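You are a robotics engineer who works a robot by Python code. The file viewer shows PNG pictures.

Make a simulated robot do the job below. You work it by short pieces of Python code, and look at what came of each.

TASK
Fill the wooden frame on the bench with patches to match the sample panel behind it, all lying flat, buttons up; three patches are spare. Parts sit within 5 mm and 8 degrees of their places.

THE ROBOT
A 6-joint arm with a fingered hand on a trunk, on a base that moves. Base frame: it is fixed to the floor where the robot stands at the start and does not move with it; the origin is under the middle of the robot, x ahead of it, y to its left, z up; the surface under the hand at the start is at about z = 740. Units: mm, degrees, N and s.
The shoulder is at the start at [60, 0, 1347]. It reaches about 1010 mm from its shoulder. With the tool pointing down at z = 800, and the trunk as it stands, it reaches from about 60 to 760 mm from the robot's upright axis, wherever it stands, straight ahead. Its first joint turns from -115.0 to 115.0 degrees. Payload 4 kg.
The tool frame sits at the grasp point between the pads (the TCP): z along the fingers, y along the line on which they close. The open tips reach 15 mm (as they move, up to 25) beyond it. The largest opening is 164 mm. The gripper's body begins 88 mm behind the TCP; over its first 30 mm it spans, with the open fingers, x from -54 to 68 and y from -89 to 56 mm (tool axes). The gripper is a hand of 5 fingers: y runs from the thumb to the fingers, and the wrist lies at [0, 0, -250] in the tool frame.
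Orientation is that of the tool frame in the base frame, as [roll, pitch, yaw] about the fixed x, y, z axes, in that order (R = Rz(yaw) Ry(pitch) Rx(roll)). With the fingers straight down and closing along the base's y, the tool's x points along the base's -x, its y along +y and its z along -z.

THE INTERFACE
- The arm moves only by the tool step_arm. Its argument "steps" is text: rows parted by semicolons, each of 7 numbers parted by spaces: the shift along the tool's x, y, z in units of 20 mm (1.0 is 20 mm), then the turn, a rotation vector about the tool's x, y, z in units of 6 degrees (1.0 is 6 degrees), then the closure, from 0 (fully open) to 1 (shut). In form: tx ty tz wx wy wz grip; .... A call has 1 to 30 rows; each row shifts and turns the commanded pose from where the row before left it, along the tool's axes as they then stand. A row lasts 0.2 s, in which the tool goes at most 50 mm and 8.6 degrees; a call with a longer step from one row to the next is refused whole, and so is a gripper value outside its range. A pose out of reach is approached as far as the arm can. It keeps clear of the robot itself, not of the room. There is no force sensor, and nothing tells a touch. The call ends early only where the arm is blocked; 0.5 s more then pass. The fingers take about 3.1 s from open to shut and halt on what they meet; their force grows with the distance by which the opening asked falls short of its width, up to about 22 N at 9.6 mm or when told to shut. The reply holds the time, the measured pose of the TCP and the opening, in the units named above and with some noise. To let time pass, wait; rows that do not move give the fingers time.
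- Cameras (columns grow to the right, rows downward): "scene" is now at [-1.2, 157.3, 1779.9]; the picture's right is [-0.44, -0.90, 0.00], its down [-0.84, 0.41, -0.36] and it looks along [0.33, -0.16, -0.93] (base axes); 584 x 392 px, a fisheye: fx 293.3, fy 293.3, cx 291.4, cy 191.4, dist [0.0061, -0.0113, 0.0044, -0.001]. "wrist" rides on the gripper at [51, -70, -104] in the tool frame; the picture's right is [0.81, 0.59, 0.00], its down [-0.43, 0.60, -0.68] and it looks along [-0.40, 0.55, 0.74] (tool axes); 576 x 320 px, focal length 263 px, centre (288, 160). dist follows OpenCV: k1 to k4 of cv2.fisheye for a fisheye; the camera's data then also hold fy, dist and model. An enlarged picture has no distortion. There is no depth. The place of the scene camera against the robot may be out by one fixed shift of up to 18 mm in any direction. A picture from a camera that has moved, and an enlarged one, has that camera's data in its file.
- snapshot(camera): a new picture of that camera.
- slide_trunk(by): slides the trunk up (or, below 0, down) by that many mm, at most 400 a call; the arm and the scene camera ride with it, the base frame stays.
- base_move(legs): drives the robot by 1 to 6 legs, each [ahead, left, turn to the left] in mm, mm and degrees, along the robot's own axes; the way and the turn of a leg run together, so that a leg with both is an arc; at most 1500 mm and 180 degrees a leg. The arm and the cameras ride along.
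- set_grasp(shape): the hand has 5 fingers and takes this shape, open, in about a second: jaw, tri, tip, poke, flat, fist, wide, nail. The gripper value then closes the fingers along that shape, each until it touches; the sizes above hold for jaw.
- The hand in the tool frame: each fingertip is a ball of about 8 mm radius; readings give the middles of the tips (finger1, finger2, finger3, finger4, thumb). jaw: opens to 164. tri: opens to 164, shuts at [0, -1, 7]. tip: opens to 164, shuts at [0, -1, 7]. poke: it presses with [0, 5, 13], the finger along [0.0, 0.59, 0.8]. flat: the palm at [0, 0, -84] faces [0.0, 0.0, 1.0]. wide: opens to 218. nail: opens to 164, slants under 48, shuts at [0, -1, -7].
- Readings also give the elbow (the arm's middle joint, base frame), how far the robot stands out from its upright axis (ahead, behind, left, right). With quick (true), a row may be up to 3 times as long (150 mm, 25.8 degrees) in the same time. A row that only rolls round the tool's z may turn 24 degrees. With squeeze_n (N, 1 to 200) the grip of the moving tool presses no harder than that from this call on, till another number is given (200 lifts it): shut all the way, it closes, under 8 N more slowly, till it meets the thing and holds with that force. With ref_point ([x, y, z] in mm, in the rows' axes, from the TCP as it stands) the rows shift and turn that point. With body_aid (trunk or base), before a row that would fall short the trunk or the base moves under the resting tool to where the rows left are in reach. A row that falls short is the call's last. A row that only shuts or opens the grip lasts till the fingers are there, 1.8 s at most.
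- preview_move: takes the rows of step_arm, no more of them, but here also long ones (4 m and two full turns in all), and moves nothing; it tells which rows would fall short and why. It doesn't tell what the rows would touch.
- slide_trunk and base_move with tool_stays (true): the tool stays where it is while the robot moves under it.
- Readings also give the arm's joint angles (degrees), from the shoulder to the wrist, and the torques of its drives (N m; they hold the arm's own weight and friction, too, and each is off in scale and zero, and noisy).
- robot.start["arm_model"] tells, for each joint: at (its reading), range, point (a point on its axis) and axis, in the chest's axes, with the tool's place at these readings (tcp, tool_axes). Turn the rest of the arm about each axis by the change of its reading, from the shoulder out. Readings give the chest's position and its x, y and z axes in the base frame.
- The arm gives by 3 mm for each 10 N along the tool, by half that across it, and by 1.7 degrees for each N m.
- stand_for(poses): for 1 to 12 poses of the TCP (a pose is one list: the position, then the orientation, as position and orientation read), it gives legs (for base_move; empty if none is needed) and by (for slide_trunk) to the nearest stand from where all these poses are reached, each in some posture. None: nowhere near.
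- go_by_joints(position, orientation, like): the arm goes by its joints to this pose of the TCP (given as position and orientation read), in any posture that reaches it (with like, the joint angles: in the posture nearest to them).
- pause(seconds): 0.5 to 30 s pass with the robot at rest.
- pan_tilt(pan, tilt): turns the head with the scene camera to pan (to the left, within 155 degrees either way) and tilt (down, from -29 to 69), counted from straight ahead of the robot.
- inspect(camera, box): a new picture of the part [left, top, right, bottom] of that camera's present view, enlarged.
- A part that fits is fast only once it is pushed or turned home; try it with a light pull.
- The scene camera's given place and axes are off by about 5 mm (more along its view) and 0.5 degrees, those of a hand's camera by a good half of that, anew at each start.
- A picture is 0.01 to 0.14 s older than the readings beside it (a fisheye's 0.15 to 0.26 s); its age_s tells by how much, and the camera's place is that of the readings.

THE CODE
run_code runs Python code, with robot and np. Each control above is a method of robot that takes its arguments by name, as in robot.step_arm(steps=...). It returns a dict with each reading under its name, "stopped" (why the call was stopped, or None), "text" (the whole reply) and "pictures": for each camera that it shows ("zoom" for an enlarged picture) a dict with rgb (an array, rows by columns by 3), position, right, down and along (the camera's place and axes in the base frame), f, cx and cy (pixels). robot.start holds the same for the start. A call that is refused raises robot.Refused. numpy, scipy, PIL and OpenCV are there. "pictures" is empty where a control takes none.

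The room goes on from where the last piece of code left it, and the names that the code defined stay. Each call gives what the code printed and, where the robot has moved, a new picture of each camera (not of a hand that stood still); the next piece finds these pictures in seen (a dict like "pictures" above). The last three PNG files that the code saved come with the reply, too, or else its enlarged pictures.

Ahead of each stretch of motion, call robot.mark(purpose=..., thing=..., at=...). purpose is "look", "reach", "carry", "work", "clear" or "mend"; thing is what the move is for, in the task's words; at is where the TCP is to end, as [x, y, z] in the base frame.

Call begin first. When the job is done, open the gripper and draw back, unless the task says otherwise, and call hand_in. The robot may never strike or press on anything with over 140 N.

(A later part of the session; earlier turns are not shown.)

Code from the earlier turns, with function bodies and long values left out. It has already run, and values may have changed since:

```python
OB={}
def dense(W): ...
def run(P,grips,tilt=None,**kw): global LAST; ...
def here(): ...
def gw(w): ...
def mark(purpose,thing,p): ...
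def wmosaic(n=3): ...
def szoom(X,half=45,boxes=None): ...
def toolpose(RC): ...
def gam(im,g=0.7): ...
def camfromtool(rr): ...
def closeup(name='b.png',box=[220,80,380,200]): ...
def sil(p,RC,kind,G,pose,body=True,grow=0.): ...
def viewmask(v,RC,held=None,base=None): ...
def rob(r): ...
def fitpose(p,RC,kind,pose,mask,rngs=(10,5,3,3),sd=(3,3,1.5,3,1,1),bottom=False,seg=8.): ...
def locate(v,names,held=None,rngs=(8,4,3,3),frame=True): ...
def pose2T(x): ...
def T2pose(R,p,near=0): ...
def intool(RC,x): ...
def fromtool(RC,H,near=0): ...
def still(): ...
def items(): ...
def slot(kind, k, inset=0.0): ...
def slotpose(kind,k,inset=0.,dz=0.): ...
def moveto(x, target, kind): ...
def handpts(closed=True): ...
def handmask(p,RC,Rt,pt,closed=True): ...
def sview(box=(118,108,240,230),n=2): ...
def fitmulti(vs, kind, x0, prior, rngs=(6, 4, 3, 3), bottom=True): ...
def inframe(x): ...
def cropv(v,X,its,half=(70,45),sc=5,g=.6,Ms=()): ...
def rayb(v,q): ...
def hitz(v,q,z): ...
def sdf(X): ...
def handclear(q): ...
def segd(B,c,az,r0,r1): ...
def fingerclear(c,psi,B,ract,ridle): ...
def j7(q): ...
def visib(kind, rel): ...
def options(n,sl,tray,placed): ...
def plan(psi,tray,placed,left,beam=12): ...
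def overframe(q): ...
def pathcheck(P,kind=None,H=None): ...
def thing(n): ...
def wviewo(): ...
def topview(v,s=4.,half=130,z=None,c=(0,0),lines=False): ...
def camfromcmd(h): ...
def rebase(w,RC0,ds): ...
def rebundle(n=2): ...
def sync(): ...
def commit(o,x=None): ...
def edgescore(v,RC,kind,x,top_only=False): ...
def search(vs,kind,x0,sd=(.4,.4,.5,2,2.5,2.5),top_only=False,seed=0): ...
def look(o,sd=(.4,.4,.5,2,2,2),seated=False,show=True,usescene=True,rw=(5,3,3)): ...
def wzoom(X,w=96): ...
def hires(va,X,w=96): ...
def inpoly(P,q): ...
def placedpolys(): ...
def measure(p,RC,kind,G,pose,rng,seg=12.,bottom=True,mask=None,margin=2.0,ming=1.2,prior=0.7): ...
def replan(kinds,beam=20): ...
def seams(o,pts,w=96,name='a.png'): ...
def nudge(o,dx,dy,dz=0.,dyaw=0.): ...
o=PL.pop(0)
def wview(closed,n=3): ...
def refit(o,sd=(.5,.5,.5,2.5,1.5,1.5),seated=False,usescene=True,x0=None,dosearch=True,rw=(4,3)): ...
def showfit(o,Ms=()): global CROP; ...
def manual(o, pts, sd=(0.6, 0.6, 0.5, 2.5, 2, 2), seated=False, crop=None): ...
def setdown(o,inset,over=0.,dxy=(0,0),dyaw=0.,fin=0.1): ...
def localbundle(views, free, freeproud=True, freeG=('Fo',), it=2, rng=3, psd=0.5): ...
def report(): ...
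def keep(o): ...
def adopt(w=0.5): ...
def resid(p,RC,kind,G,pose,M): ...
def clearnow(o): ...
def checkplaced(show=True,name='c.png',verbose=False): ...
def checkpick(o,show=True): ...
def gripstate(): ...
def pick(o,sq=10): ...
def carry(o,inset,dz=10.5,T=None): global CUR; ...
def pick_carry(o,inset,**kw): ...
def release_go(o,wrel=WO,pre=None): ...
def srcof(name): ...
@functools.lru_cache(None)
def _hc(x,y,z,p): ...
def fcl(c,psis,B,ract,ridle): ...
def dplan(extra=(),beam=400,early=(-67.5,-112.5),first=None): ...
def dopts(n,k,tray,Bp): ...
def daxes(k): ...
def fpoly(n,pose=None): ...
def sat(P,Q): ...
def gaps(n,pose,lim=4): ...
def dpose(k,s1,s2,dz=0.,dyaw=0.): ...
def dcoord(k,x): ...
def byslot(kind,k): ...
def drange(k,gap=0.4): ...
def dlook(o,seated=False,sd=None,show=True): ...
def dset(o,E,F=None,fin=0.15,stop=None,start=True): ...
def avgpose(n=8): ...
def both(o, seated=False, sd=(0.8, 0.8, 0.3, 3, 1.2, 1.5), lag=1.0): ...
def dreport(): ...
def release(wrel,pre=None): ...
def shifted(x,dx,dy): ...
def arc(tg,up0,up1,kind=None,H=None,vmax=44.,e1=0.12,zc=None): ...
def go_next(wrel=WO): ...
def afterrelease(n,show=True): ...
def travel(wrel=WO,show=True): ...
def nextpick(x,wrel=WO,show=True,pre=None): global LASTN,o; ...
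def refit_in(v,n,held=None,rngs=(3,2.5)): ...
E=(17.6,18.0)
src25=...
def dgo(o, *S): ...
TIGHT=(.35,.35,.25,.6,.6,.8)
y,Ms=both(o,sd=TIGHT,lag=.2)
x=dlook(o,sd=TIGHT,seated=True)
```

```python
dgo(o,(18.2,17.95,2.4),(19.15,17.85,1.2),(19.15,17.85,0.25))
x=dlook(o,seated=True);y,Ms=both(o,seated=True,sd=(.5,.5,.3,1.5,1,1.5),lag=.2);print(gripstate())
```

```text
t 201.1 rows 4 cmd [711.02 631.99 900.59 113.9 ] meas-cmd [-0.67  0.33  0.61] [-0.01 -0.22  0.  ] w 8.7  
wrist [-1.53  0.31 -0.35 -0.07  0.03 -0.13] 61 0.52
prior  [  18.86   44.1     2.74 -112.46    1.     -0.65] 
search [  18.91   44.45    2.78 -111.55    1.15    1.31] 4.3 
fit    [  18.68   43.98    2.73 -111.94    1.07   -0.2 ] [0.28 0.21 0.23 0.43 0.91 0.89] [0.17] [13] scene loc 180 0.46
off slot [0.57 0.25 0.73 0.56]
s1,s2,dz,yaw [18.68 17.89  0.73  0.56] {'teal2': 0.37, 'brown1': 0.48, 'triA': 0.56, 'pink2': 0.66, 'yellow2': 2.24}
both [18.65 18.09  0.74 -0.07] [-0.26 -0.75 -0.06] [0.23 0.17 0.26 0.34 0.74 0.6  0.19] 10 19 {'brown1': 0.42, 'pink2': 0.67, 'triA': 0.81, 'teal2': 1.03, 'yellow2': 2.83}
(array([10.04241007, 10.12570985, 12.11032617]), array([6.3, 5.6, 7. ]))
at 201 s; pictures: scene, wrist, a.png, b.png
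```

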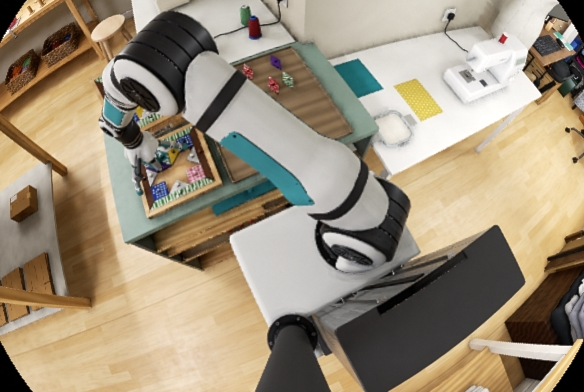

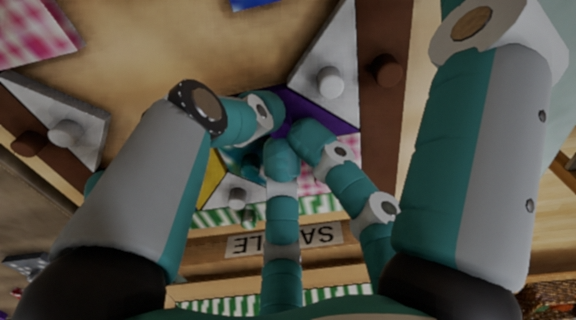

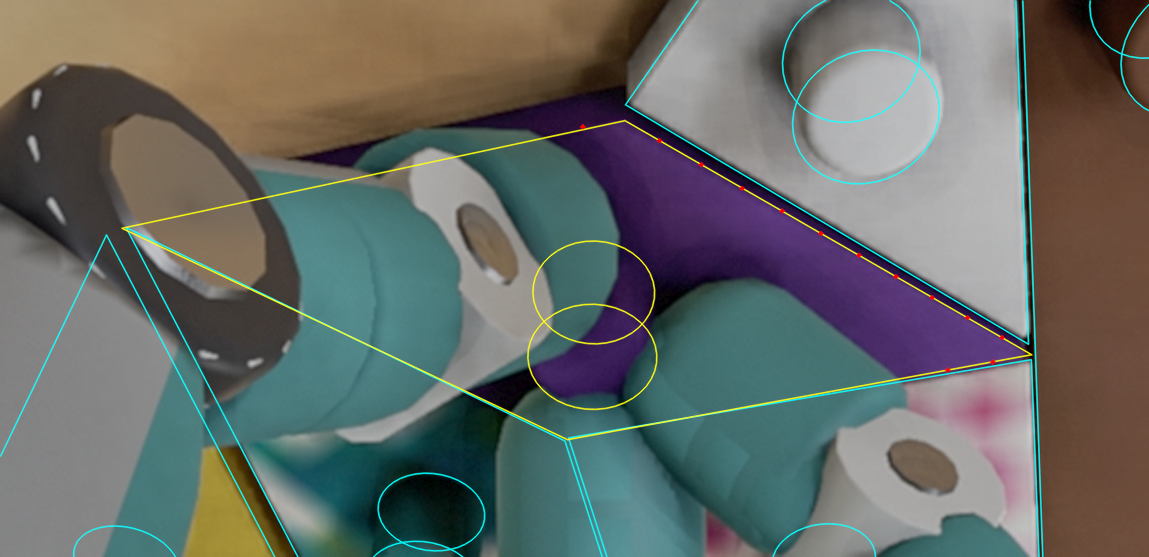

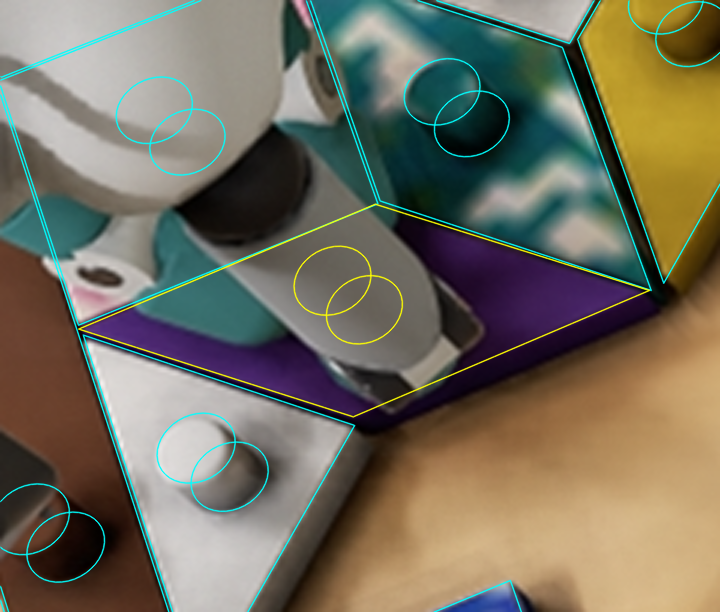

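```python
nextpick((x+y)/2,wrel=21)
```

```text
t 202.6 rows 1 cmd [711.02 631.99 900.59 113.9 ] meas-cmd [-0.52  0.49  0.71] [-0.01 -0.22  0.  ] w 21.2  
released [18.5 17.3 18.3] [6.3 6.2 6.1]
released purple1 [18.49 18.26 -0.    0.34] kept [18.67 17.99 -0.    0.24] 14 0.3 [0.18 0.17 0.2 ] loc 84 0.68
NEXT red1 ('d', -67.5, 'red')
path ok (28.4, 99.0, 45) bow 0
t 206.0 rows 15 cmd [946.81 229.8  889.52 132.59] meas-cmd [-0.82  0.4   0.18] [ 0.07 -0.07  0.11] w 24.7  
located [-0.74 -0.15 -0.78 -0.01 -0.04 -0.2 ] 22 0.45 true-cmd [-0.5  -0.94  0.5 ] | patch moved [ 0.04  0.07 -0.01  0.18] 25 | in tool [ 0.42  1.21 16.55]
grasp offset [0.42 1.11 0.25]
   purple1 67.5 off slot [0.18 0.24 0.01] vs kept [-0.19 -0.35 -0.32] 32 0.56
   brown1 90 off slot [-0.15  0.7   0.25] vs kept [0.29 0.65 0.25] 38 0.45
   green2 0 off slot [ 0.8   0.53 -0.31] vs kept [ 0.9   0.18 -0.31] 38 0.84
purple1 67.5 [18.49 18.26 -0.    0.34] scene [18.29 18.15 -0.    0.01] {'brown1': 0.22, 'triA': 0.34, 'pink2': 0.88, 'teal2': 0.9}
teal2 22.5 [19.09 17.71 -0.   -0.24] scene [19.06 17.53 -0.   -0.08] {'green2': 0.27, 'pink2': 0.48, 'purple1': 0.9, 'triB': 0.95, 'yellow2': 2.2}
yellow2 -22.5 [18.12 18.44 -0.   -0.72] scene [18.34 18.28 -0.   -0.76] {'green2': 0.5, 'blue2': 0.69, 'triB': 0.89, 'teal2': 2.2}
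at 206 s; pictures: scene, wrist, b.png, a.png, c.png
```

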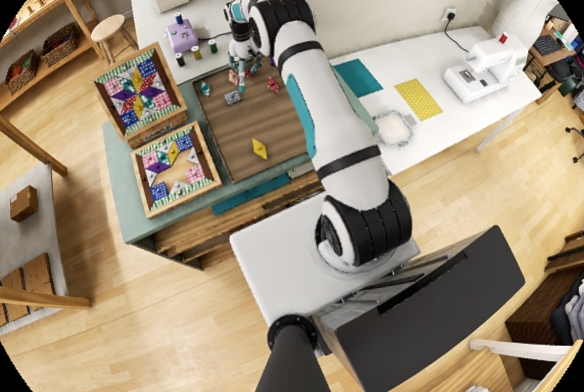

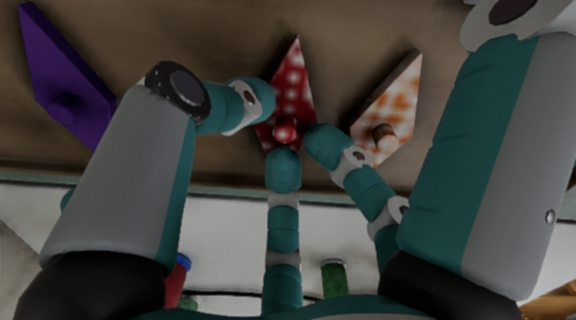

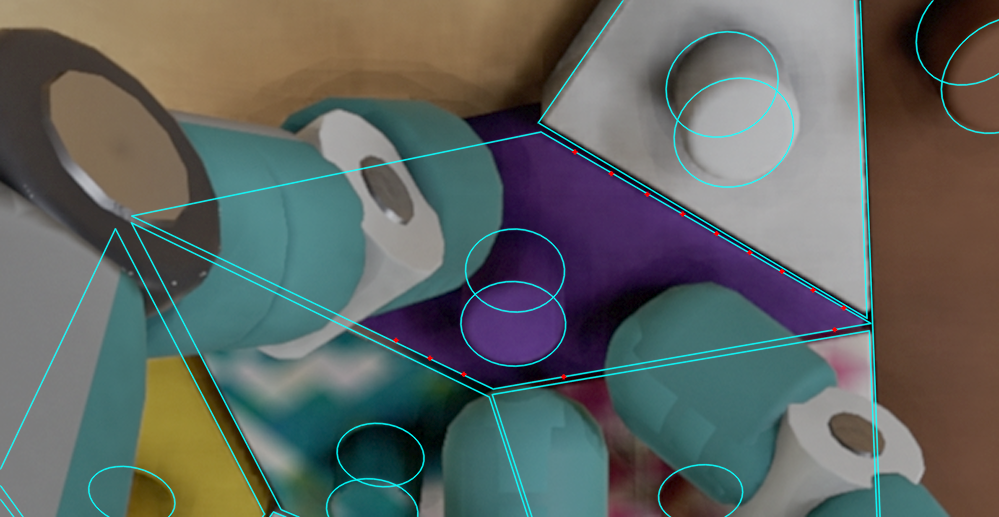

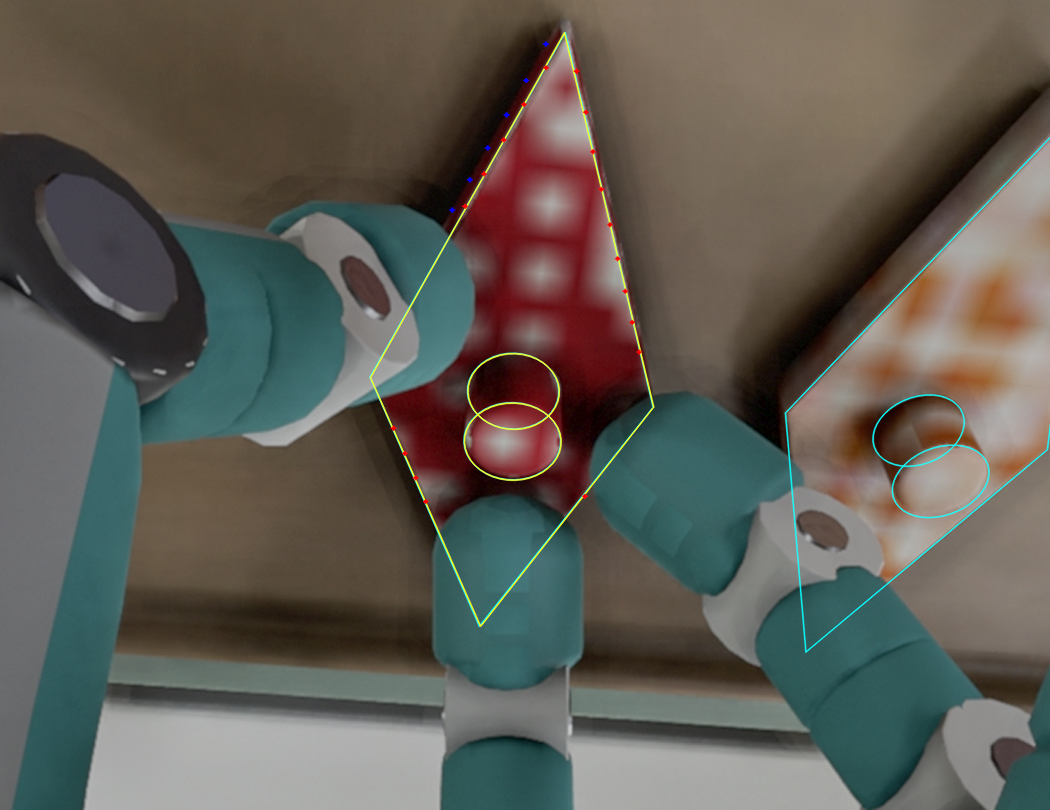

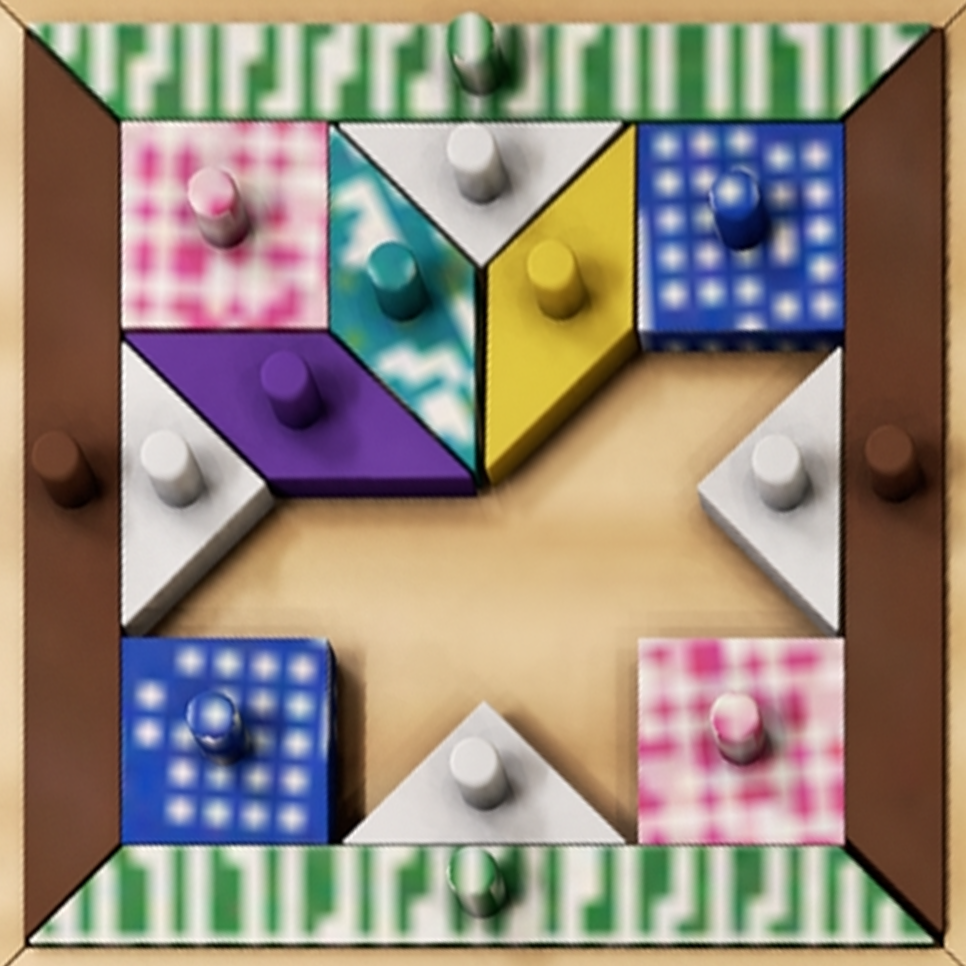

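```python
OB['triC']['pose']=OB['triC']['pose']+0.85*(OB['triC']['xs']-OB['triC']['pose'])
OB['purple1']['pose']=(OB['purple1']['pose']+OB['purple1']['xs'])/2
drange(-67.5)
E=(16.9,17.85);pick_carry(o,0,T=dpose(-67.5,*E),dz=10.8);x=dlook(o);clearnow(o);y,Ms=both(o)
```

```text
range s1 [  nan 18.11] s2 [16.65 18.73]
t 207.5 rows 2 cmd [947.35 230.85 889.52 132.59] meas-cmd [-0.42  0.86  1.58] [-0.01 -0.14  0.11] w 6.4  
tips r [12.4 12.2 11.1] z [7.7 7.6 7.3]
path ok (23.7, 74.5, 125) bow 50
t 211.7 rows 19 cmd [708.72 543.43 911.42 245.82] meas-cmd [-0.31 -0.43  1.18] [0.   0.   0.28] w 7.3  
tips r [11.6 12.6 11.2] z [6.8 6.4 6.3]
wrist [ 0.65  0.05 -0.62  0.05  0.13 -0.3 ] 113 0.52
prior  [ 16.39 -42.99  13.22 112.69   0.06   0.07] 
search [ 16.34 -42.31  13.2  112.55  -0.86  -1.14] 4.3 
fit    [ 16.59 -42.54  13.23 112.29   0.62   0.22] [0.15 0.2  0.3  0.2  0.9  1.19] [0.19] [18] scene loc 195 0.48
off slot [-1.53  1.19 11.23 -0.21]
s1,s2,dz,yaw [16.59 18.35 11.23 -0.21] {'triC': 0.8, 'blue2': 1.91, 'brown2': 1.93, 'yellow2': 2.16, 'purple1': 3.3, 'teal2': 3.81}
clear: active 22.6 idle 23.9 panel 46.6 psi 246.0
both [16.61 18.07 11.4  -0.42] [-0.25 -1.19 -0.25] [0.15 0.11 0.27 0.24 0.73 0.41 0.35] 18 34 {'triC': 1.11, 'blue2': 1.86, 'yellow2': 1.9, 'brown2': 2.24, 'purple1': 2.86, 'teal2': 3.38}
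at 212 s; pictures: scene, wrist, a.png, b.png
```

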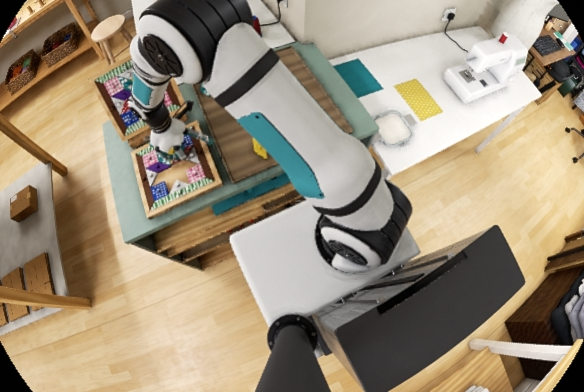

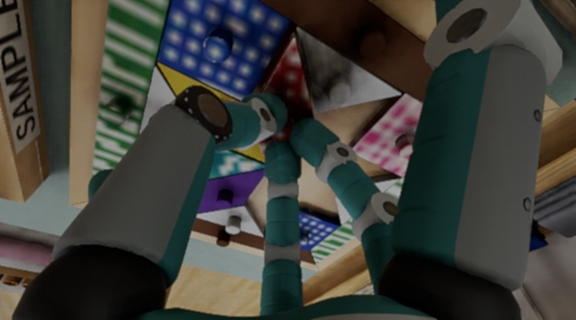

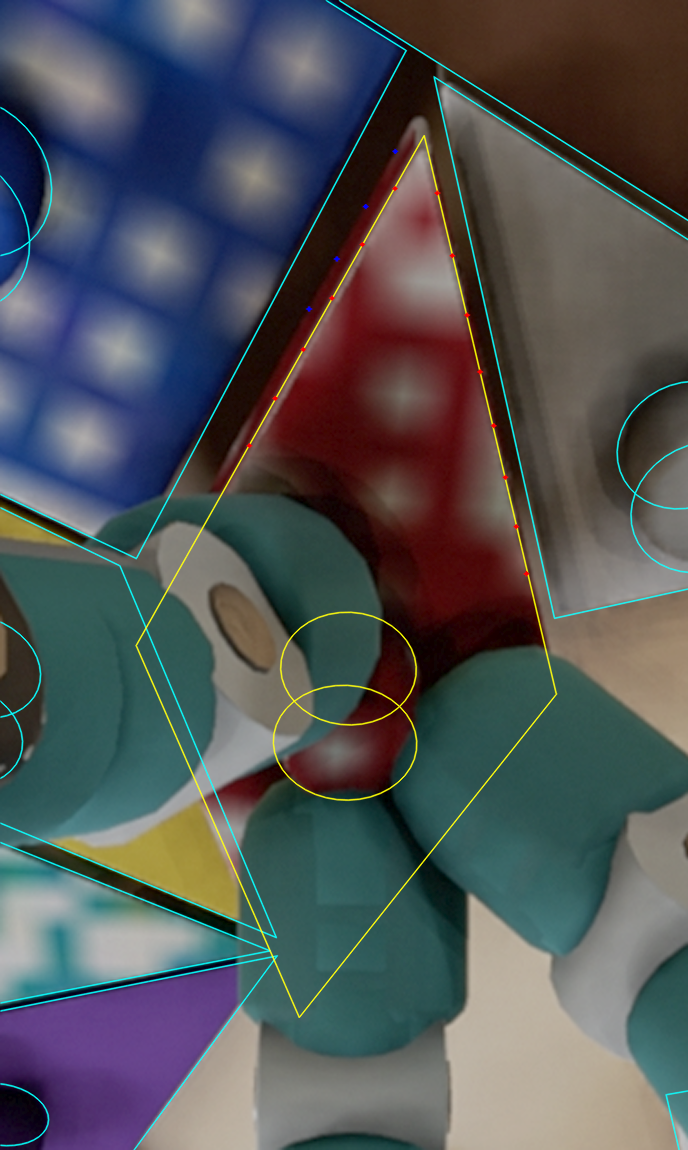

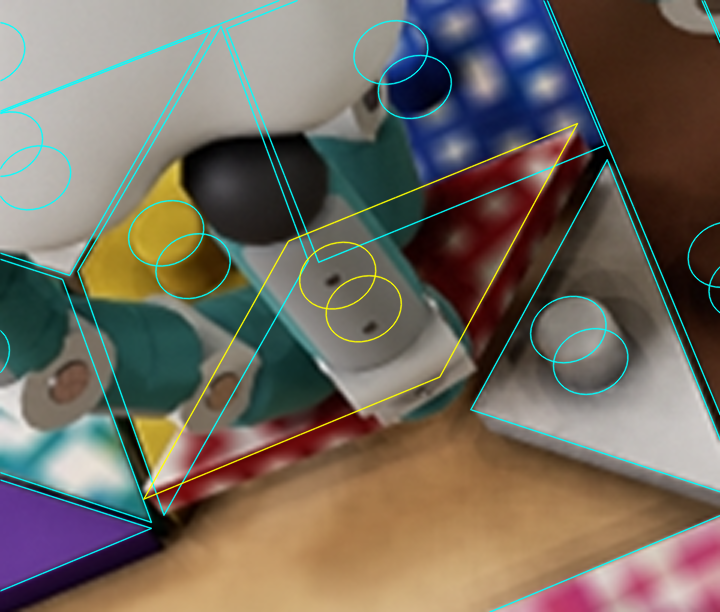

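```python
o['xh']=(x+y)/2
dgo(o,(16.65,17.7,10.2,-.2),(16.65,17.7,8.2,-.2),(16.65,17.7,6.2,-.2),(16.65,17.7,4.2,-.2))
x=dlook(o,sd=TIGHT,seated=True);print(gripstate())
```

```text
t 213.0 rows 5 cmd [708.77 544.1  904.31 245.93] meas-cmd [-0.77  0.02  1.09] [0.   0.   0.17] w 7.3  
wrist [ 1.18 -0.07 -1.13  0.02  0.08 -0.19] 105 0.53
prior  [ 16.44 -42.42   6.45 112.29   0.66   0.2 ] 
search [ 16.33 -42.55   6.43 112.54   0.73   0.48] 5.0 
fit    [ 16.39 -42.45   6.45 112.35   0.65   0.26] [0.13 0.15 0.29 0.17 0.72 0.8 ] [0.15] [14] scene loc 193 0.48
off slot [-1.73  1.28  4.45 -0.15]
s1,s2,dz,yaw [16.39 18.43  4.45 -0.15] {'triC': 0.72, 'brown2': 2.04, 'blue2': 2.11, 'yellow2': 2.23, 'purple1': 3.42, 'teal2': 3.94}
(array([11.6498927 , 12.60357092, 11.20044642]), array([6.8, 6.4, 6.3]))
at 213 s; pictures: scene, wrist, a.png, b.png
```

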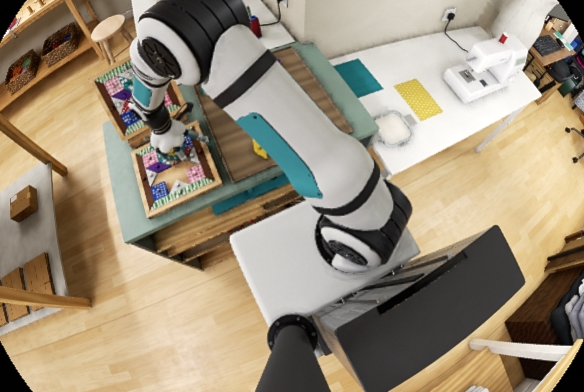

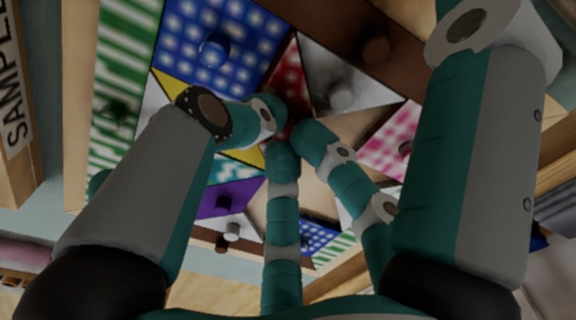

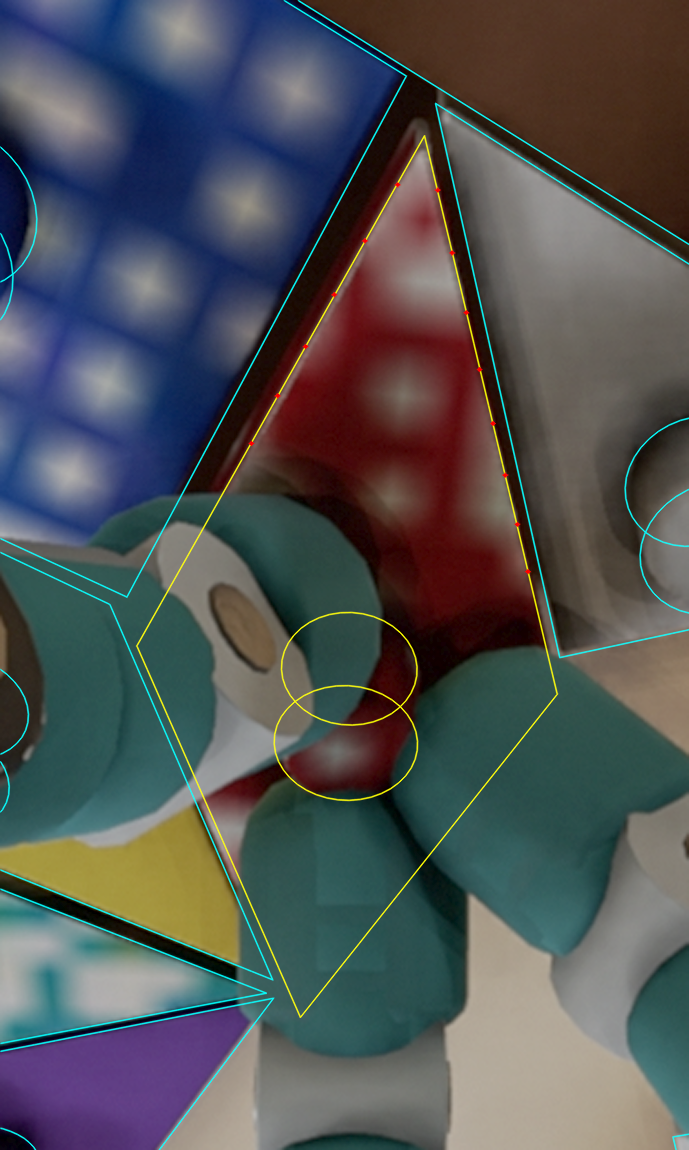

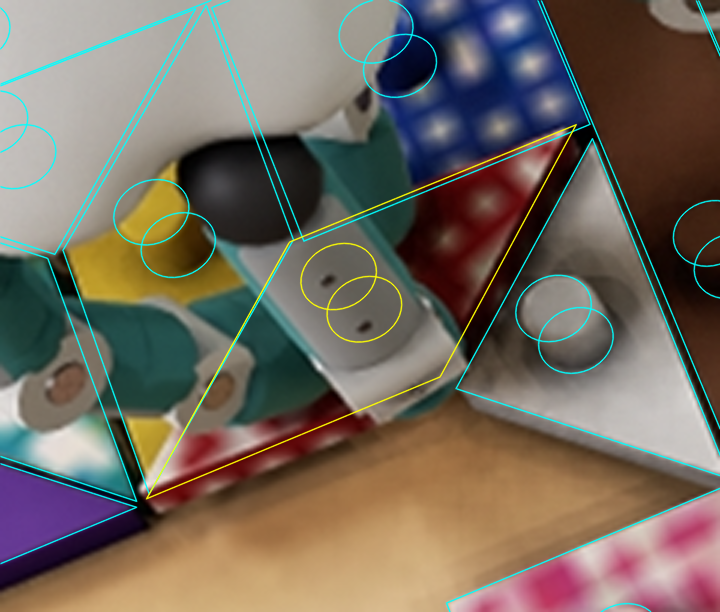

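```python
dgo(o,(17.7,18.1,2.8),(19.15,17.7,1.4),(19.15,17.7,0.2))
x=dlook(o,seated=True);y,Ms=both(o,seated=True,sd=(.5,.5,.3,1.5,1,1.5),lag=.2);print(gripstate())
```

```text
t 213.9 rows 4 cmd [711.54 542.39 900.06 246.08] meas-cmd [-1.14 -0.14 -0.36] [0.   0.   0.02] w 7.3  
wrist [ 1.4  -0.19 -0.49  0.01 -0.01 -0.07] 99 0.53
prior  [ 18.92 -43.88   1.67 112.35   0.67   0.25] 
search [ 18.66 -43.32   1.73 112.23   0.36  -1.75] 4.7 
fit    [ 18.78 -43.67   1.69 112.44   0.64   0.65] [0.16 0.19 0.24 0.19 0.95 1.17] [0.24] [14] scene loc 197 0.48
off slot [ 0.67  0.06 -0.31 -0.06]
s1,s2,dz,yaw [18.78 17.6  -0.31 -0.06] {'blue2': -0.27, 'brown2': 0.84, 'yellow2': 1.36, 'triC': 1.56, 'purple1': 3.08, 'teal2': 3.75}
both [18.94 17.66 -0.13 -0.03] [1.12 2.17 0.12] [0.14 0.11 0.27 0.23 0.95 0.61 0.19] 13 10 {'blue2': -0.43, 'brown2': 0.61, 'yellow2': 1.42, 'triC': 1.5, 'purple1': 3.36, 'teal2': 4.0}
(array([11.6498927 , 12.60357092, 11.20044642]), array([6.8, 6.4, 6.3]))
at 214 s; pictures: scene, wrist, a.png, b.png
```

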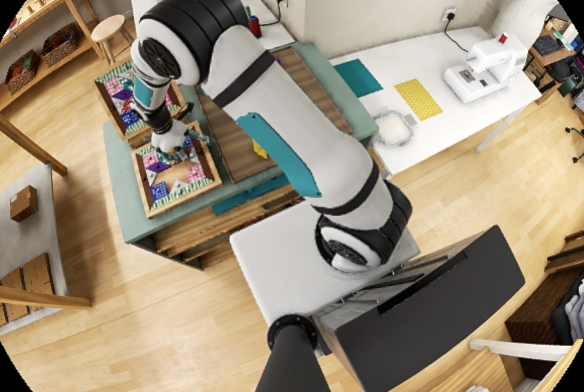

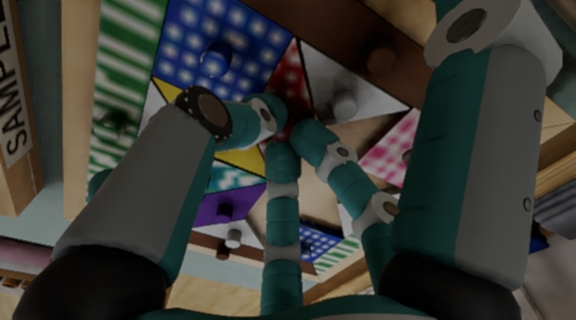

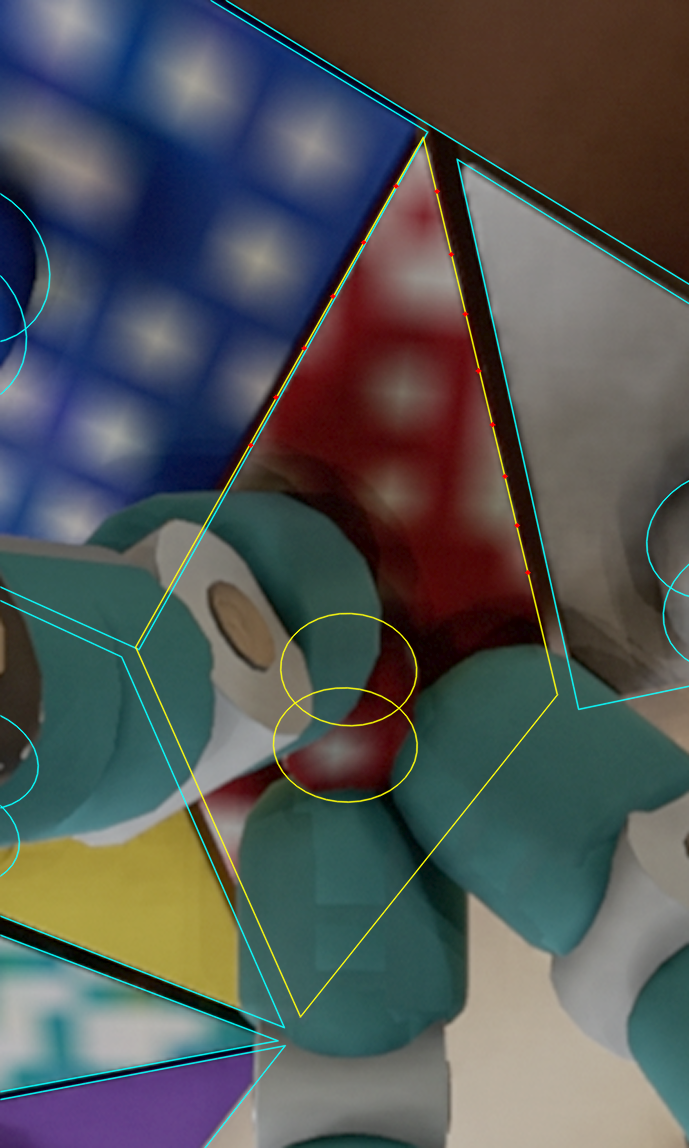

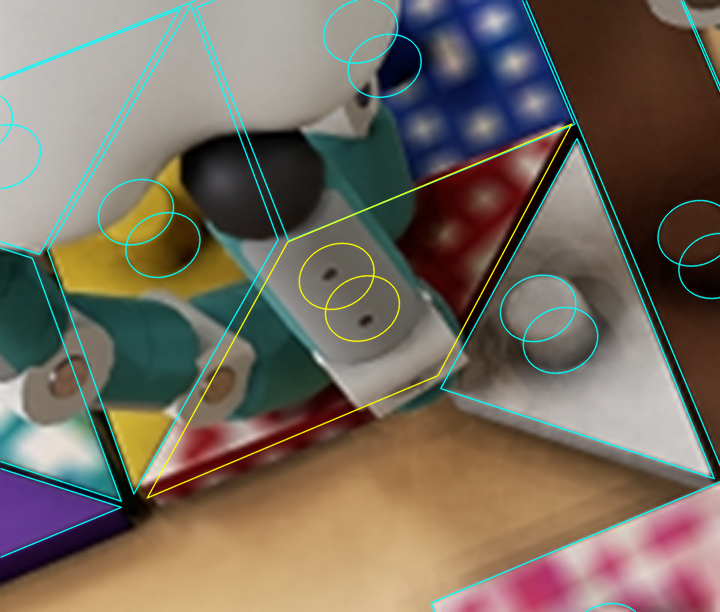

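```python
OB['blue2']['pose']=shifted(OB['blue2']['pose'],0.8,0)
nextpick((x+y)/2,wrel=22)
```

```text
t 215.6 rows 2 cmd [711.54 542.39 900.51 246.08] meas-cmd [-1.27 -0.08 -0.71] [0.   0.   0.02] w 22.2  
released [18.4 18.9 20.6] [6.  6.5 7.1]
released red1 [18.79 17.51 -0.    0.01] kept [18.86 17.63 -0.   -0.05] 17 0.37 [0.11 0.1  0.14] loc 122 0.53
NEXT purple2 ('d', -112.5, 'purple')
path ok (22.9, 99.0, 125) bow 25
t 221.1 rows 22 cmd [947.28 120.05 889.52 103.45] meas-cmd [ 1.43 -0.38  0.38] [-0.03 -0.32  0.25] w 23.7  
located [-0.74  0.89  0.26 -0.05 -0.03 -0.04] 4 0.29 true-cmd [ 0.53 -1.1   0.49] | patch moved [-0.12 -0.13  0.   -0.17] 30 | in tool [ 1.11 -0.31 16.53]
grasp offset [ 1.11 -0.41  0.23]
   red1 -67.5 off slot [0.75 0.06 0.09] vs kept [ 0.08 -0.12  0.07] 32 0.24
   brown1 90 off slot [-0.2   0.7   0.25] vs kept [0.25 0.65 0.25] 38 0.47
   green2 0 off slot [ 0.85  0.48 -0.26] vs kept [ 0.95  0.13 -0.26] 38 0.84
purple1 67.5 [18.39 18.21 -0.    0.17] scene [18.26 18.13 -0.   -0.02] {'brown1': 0.44, 'triA': 0.51, 'teal2': 0.97, 'pink2': 1.0}
red1 -67.5 [18.79 17.51 -0.    0.01] scene [18.86 17.54 -0.    0.09] {'blue2': 0.53, 'brown2': 0.98, 'yellow2': 1.26, 'triC': 1.64}
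teal2 22.5 [19.09 17.71 -0.   -0.24] scene [19.08 17.52 -0.   -0.11] {'green2': 0.27, 'pink2': 0.48, 'triB': 0.95, 'purple1': 0.97, 'yellow2': 2.2}
yellow2 -22.5 [18.12 18.44 -0.   -0.72] scene [18.32 18.34 -0.   -0.79] {'green2': 0.5, 'blue2': 0.68, 'triB': 0.89, 'red1': 1.26, 'teal2': 2.2}
at 221 s; pictures: scene, wrist, b.png, a.png, c.png
```

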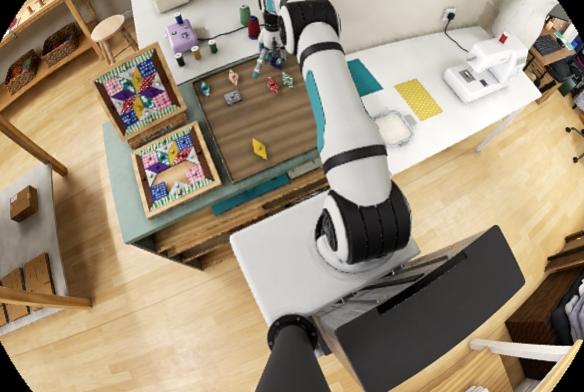

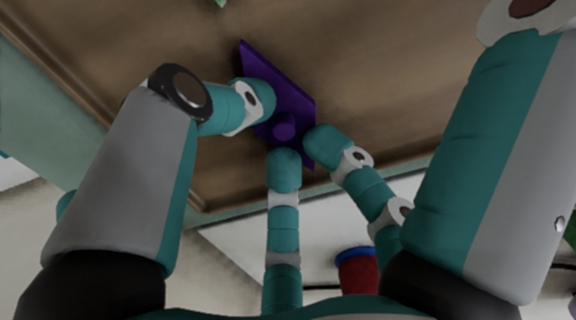

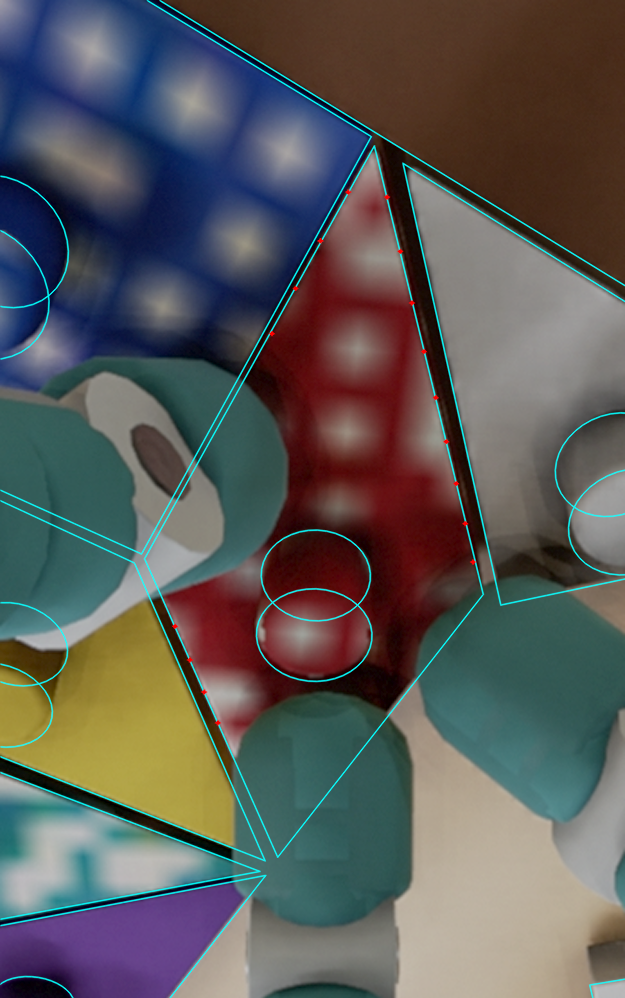

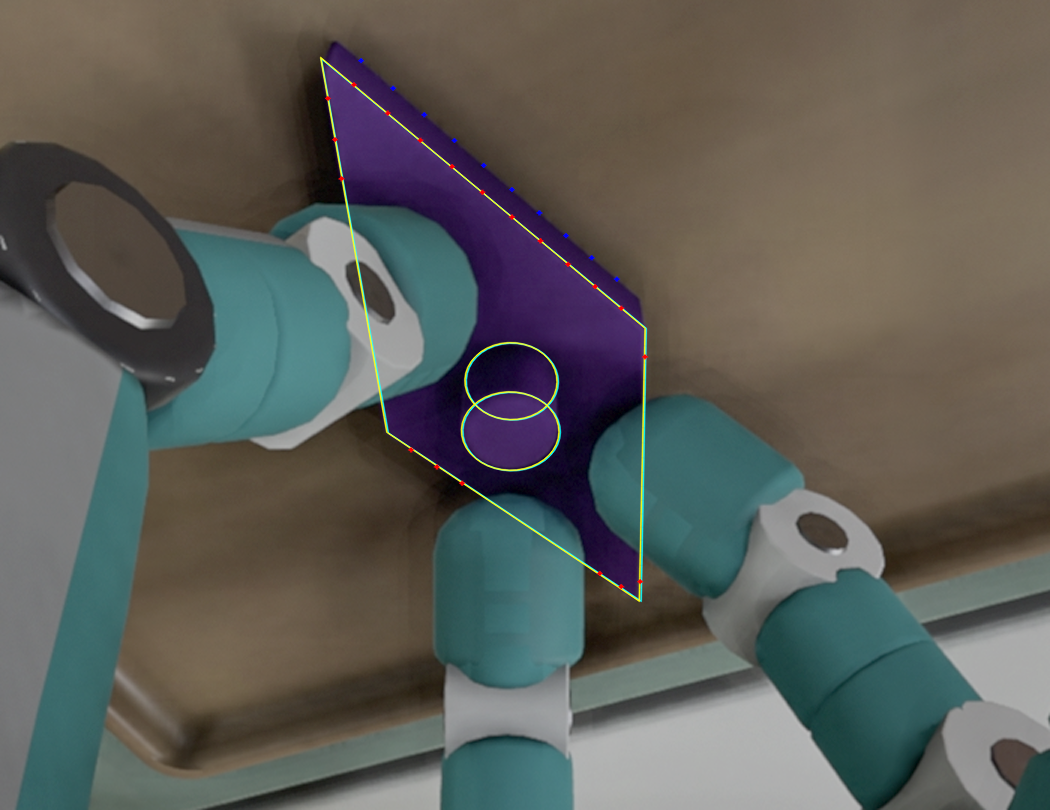

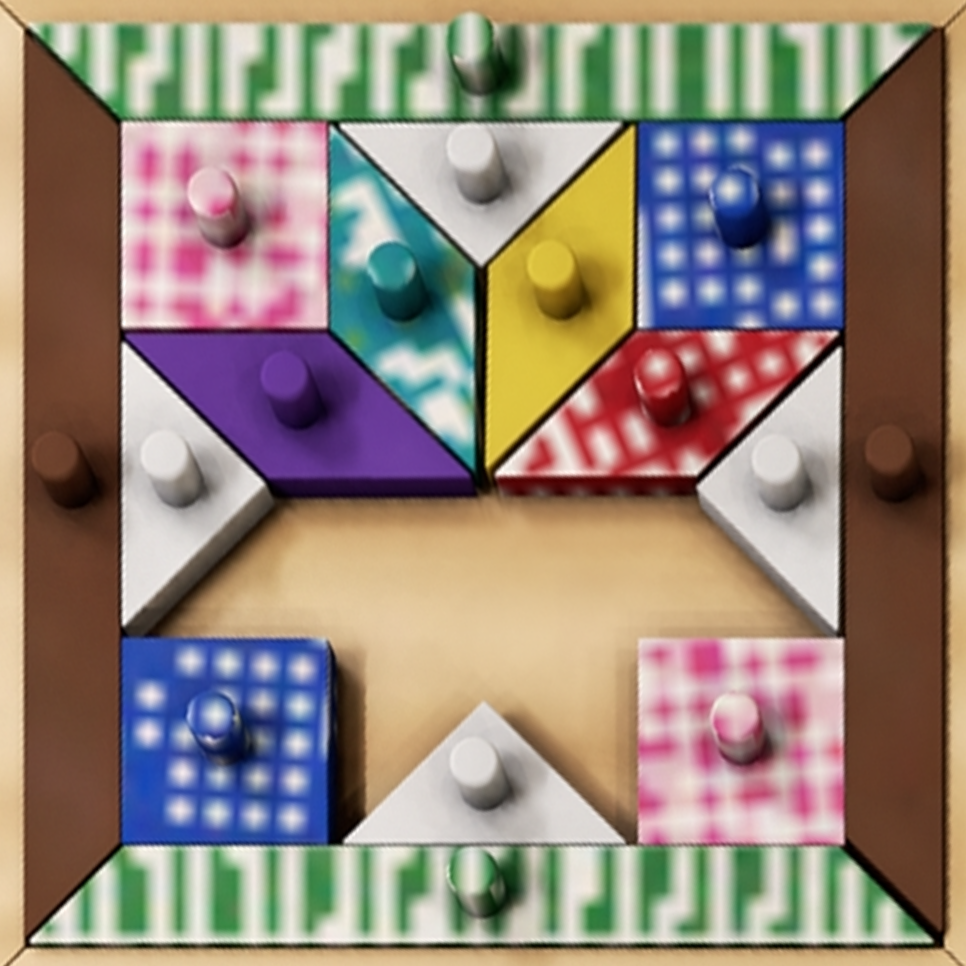

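```python
OB['triC']['pose']=(OB['triC']['pose']+OB['triC']['xs'])/2
drange(-112.5);E=(17.7,15.5);print(gaps('purple2',dpose(-112.5,*E)))
pick_carry(o,0,T=dpose(-112.5,*E),dz=10.8);x=dlook(o);clearnow(o);y,Ms=both(o)
```

```text
range s1 [16.25 19.18] s2 [  nan 16.77]
{'purple1': 1.56, 'triC': 1.67, 'red1': 1.83, 'pink1': 1.85, 'teal2': 2.6, 'yellow2': 2.96}
t 222.6 rows 2 cmd [946.62 121.04 889.52 103.45] meas-cmd [0.32 1.39 0.48] [-0.03 -0.32  0.25] w 6.1  
tips r [10.9 11.7 10.6] z [7.4 7.  7. ]
path ok (48.6, 70.5, 45) bow 0
t 226.8 rows 17 cmd [674.   545.7  911.4  168.17] meas-cmd [-0.5  -0.26  0.4 ] [ 0.1  -0.02 -0.17] w 6.1  
tips r [11.1 11.7 10.6] z [6.3 7.  7. ]
wrist [-0.58  0.24  0.23 -0.06 -0.12  0.05] 99 0.51
prior  [-16.77 -39.97  12.89  67.36  -0.02  -0.01] 
search [-15.86 -39.91  13.02  68.1   -0.31  -0.53] 3.5 
fit    [-15.81 -40.01  12.92  67.87  -0.46  -0.2 ] [0.14 0.17 0.29 0.45 0.75 0.86] [0.1] [25] scene loc 143 0.49
off slot [ 2.31  3.72 10.92  0.37]
s1,s2,dz,yaw [15.81 17.11 10.92  0.37] {'triC': -0.21, 'red1': -0.05, 'purple1': 0.27, 'teal2': 0.98, 'yellow2': 1.32, 'pink1': 3.78}
clear: active 24.2 idle 28.1 panel 62.5 psi 167.8
both [15.81 17.1  10.92  0.4 ] [-0.31 -0.25  0.  ] [0.14 0.17 0.29 0.45 0.75 0.85 1.  ] 23 0 {'triC': -0.22, 'red1': -0.05, 'purple1': 0.23, 'teal2': 1.01, 'yellow2': 1.35, 'pink1': 3.78}
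at 227 s; pictures: scene, wrist, a.png, b.png
```

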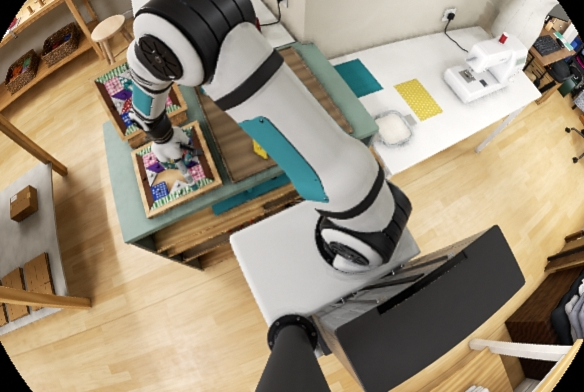

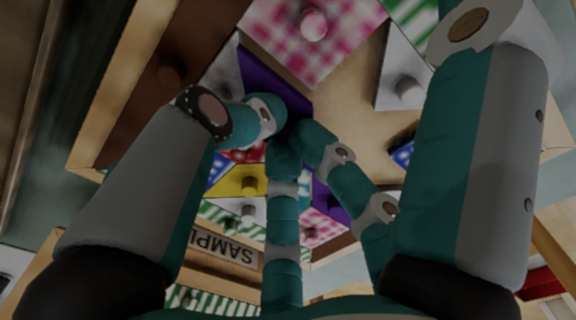

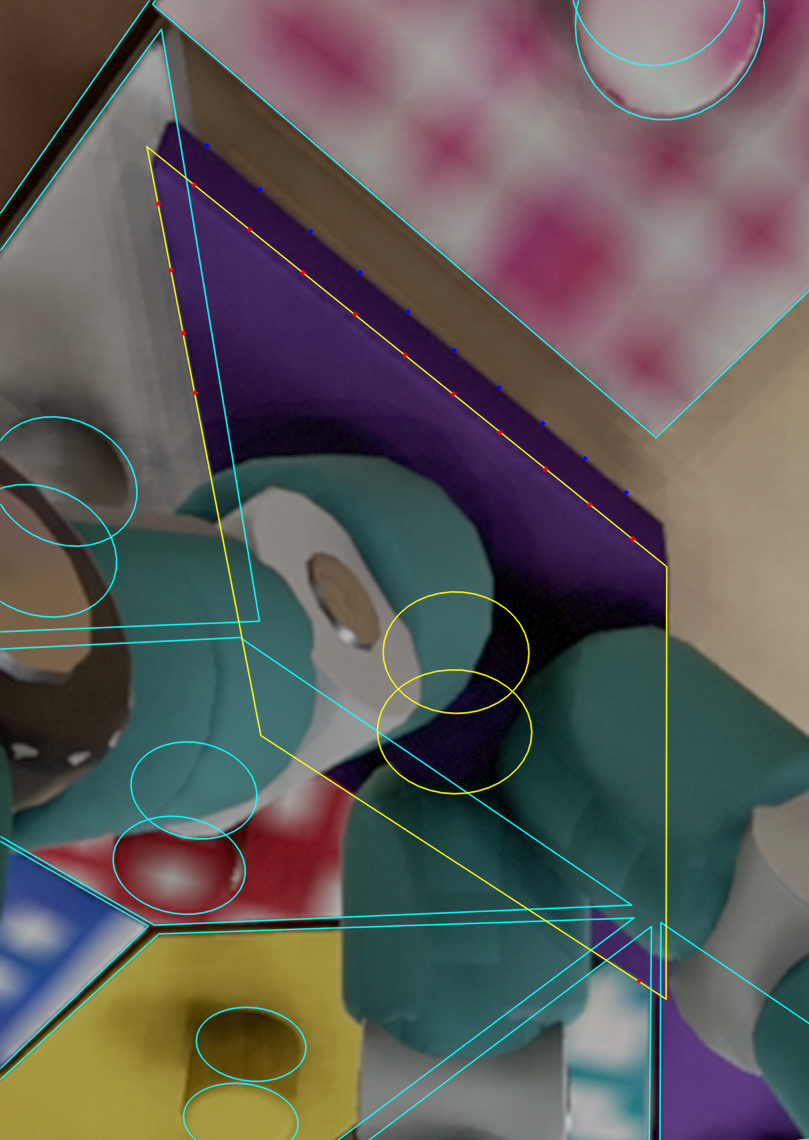

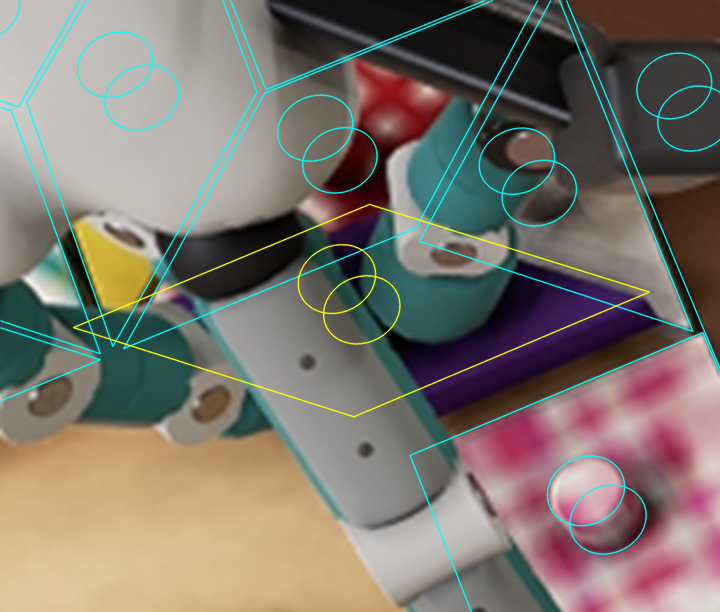

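```python
dgo(o,(17.9,15.4,10.1),(17.9,15.4,8.4),(17.9,15.4,6.0),(17.9,15.4,3.6))
x=dlook(o,sd=TIGHT,seated=True);print(gripstate())
```

```text
t 227.9 rows 5 cmd [671.9  546.02 904.08 167.8 ] meas-cmd [-0.01  0.31  1.52] [ 0.1  -0.02  0.2 ] w 6.1  
wrist [-0.19  0.2  -0.15 -0.15  0.03 -0.2 ] 96 0.54
prior  [-18.42 -39.23   5.99  67.79  -0.55  -0.26] 
search [-18.48 -39.17   6.11  67.87  -0.44  -0.39] 3.4 
fit    [-18.38 -39.31   6.    67.7   -0.61  -0.29] [0.14 0.15 0.28 0.31 0.63 0.59] [0.14] [15] scene loc 136 0.49
off slot [-0.27  4.42  4.    0.2 ]
s1,s2,dz,yaw [18.38 14.8   4.    0.2 ] {'pink1': 1.22, 'triC': 2.22, 'purple1': 2.38, 'red1': 2.55, 'teal2': 3.42, 'yellow2': 3.78}
(array([11.10180166, 11.68289348, 10.60188662]), array([6.3, 7. , 7. ]))
at 228 s; pictures: scene, wrist, a.png, b.png
```

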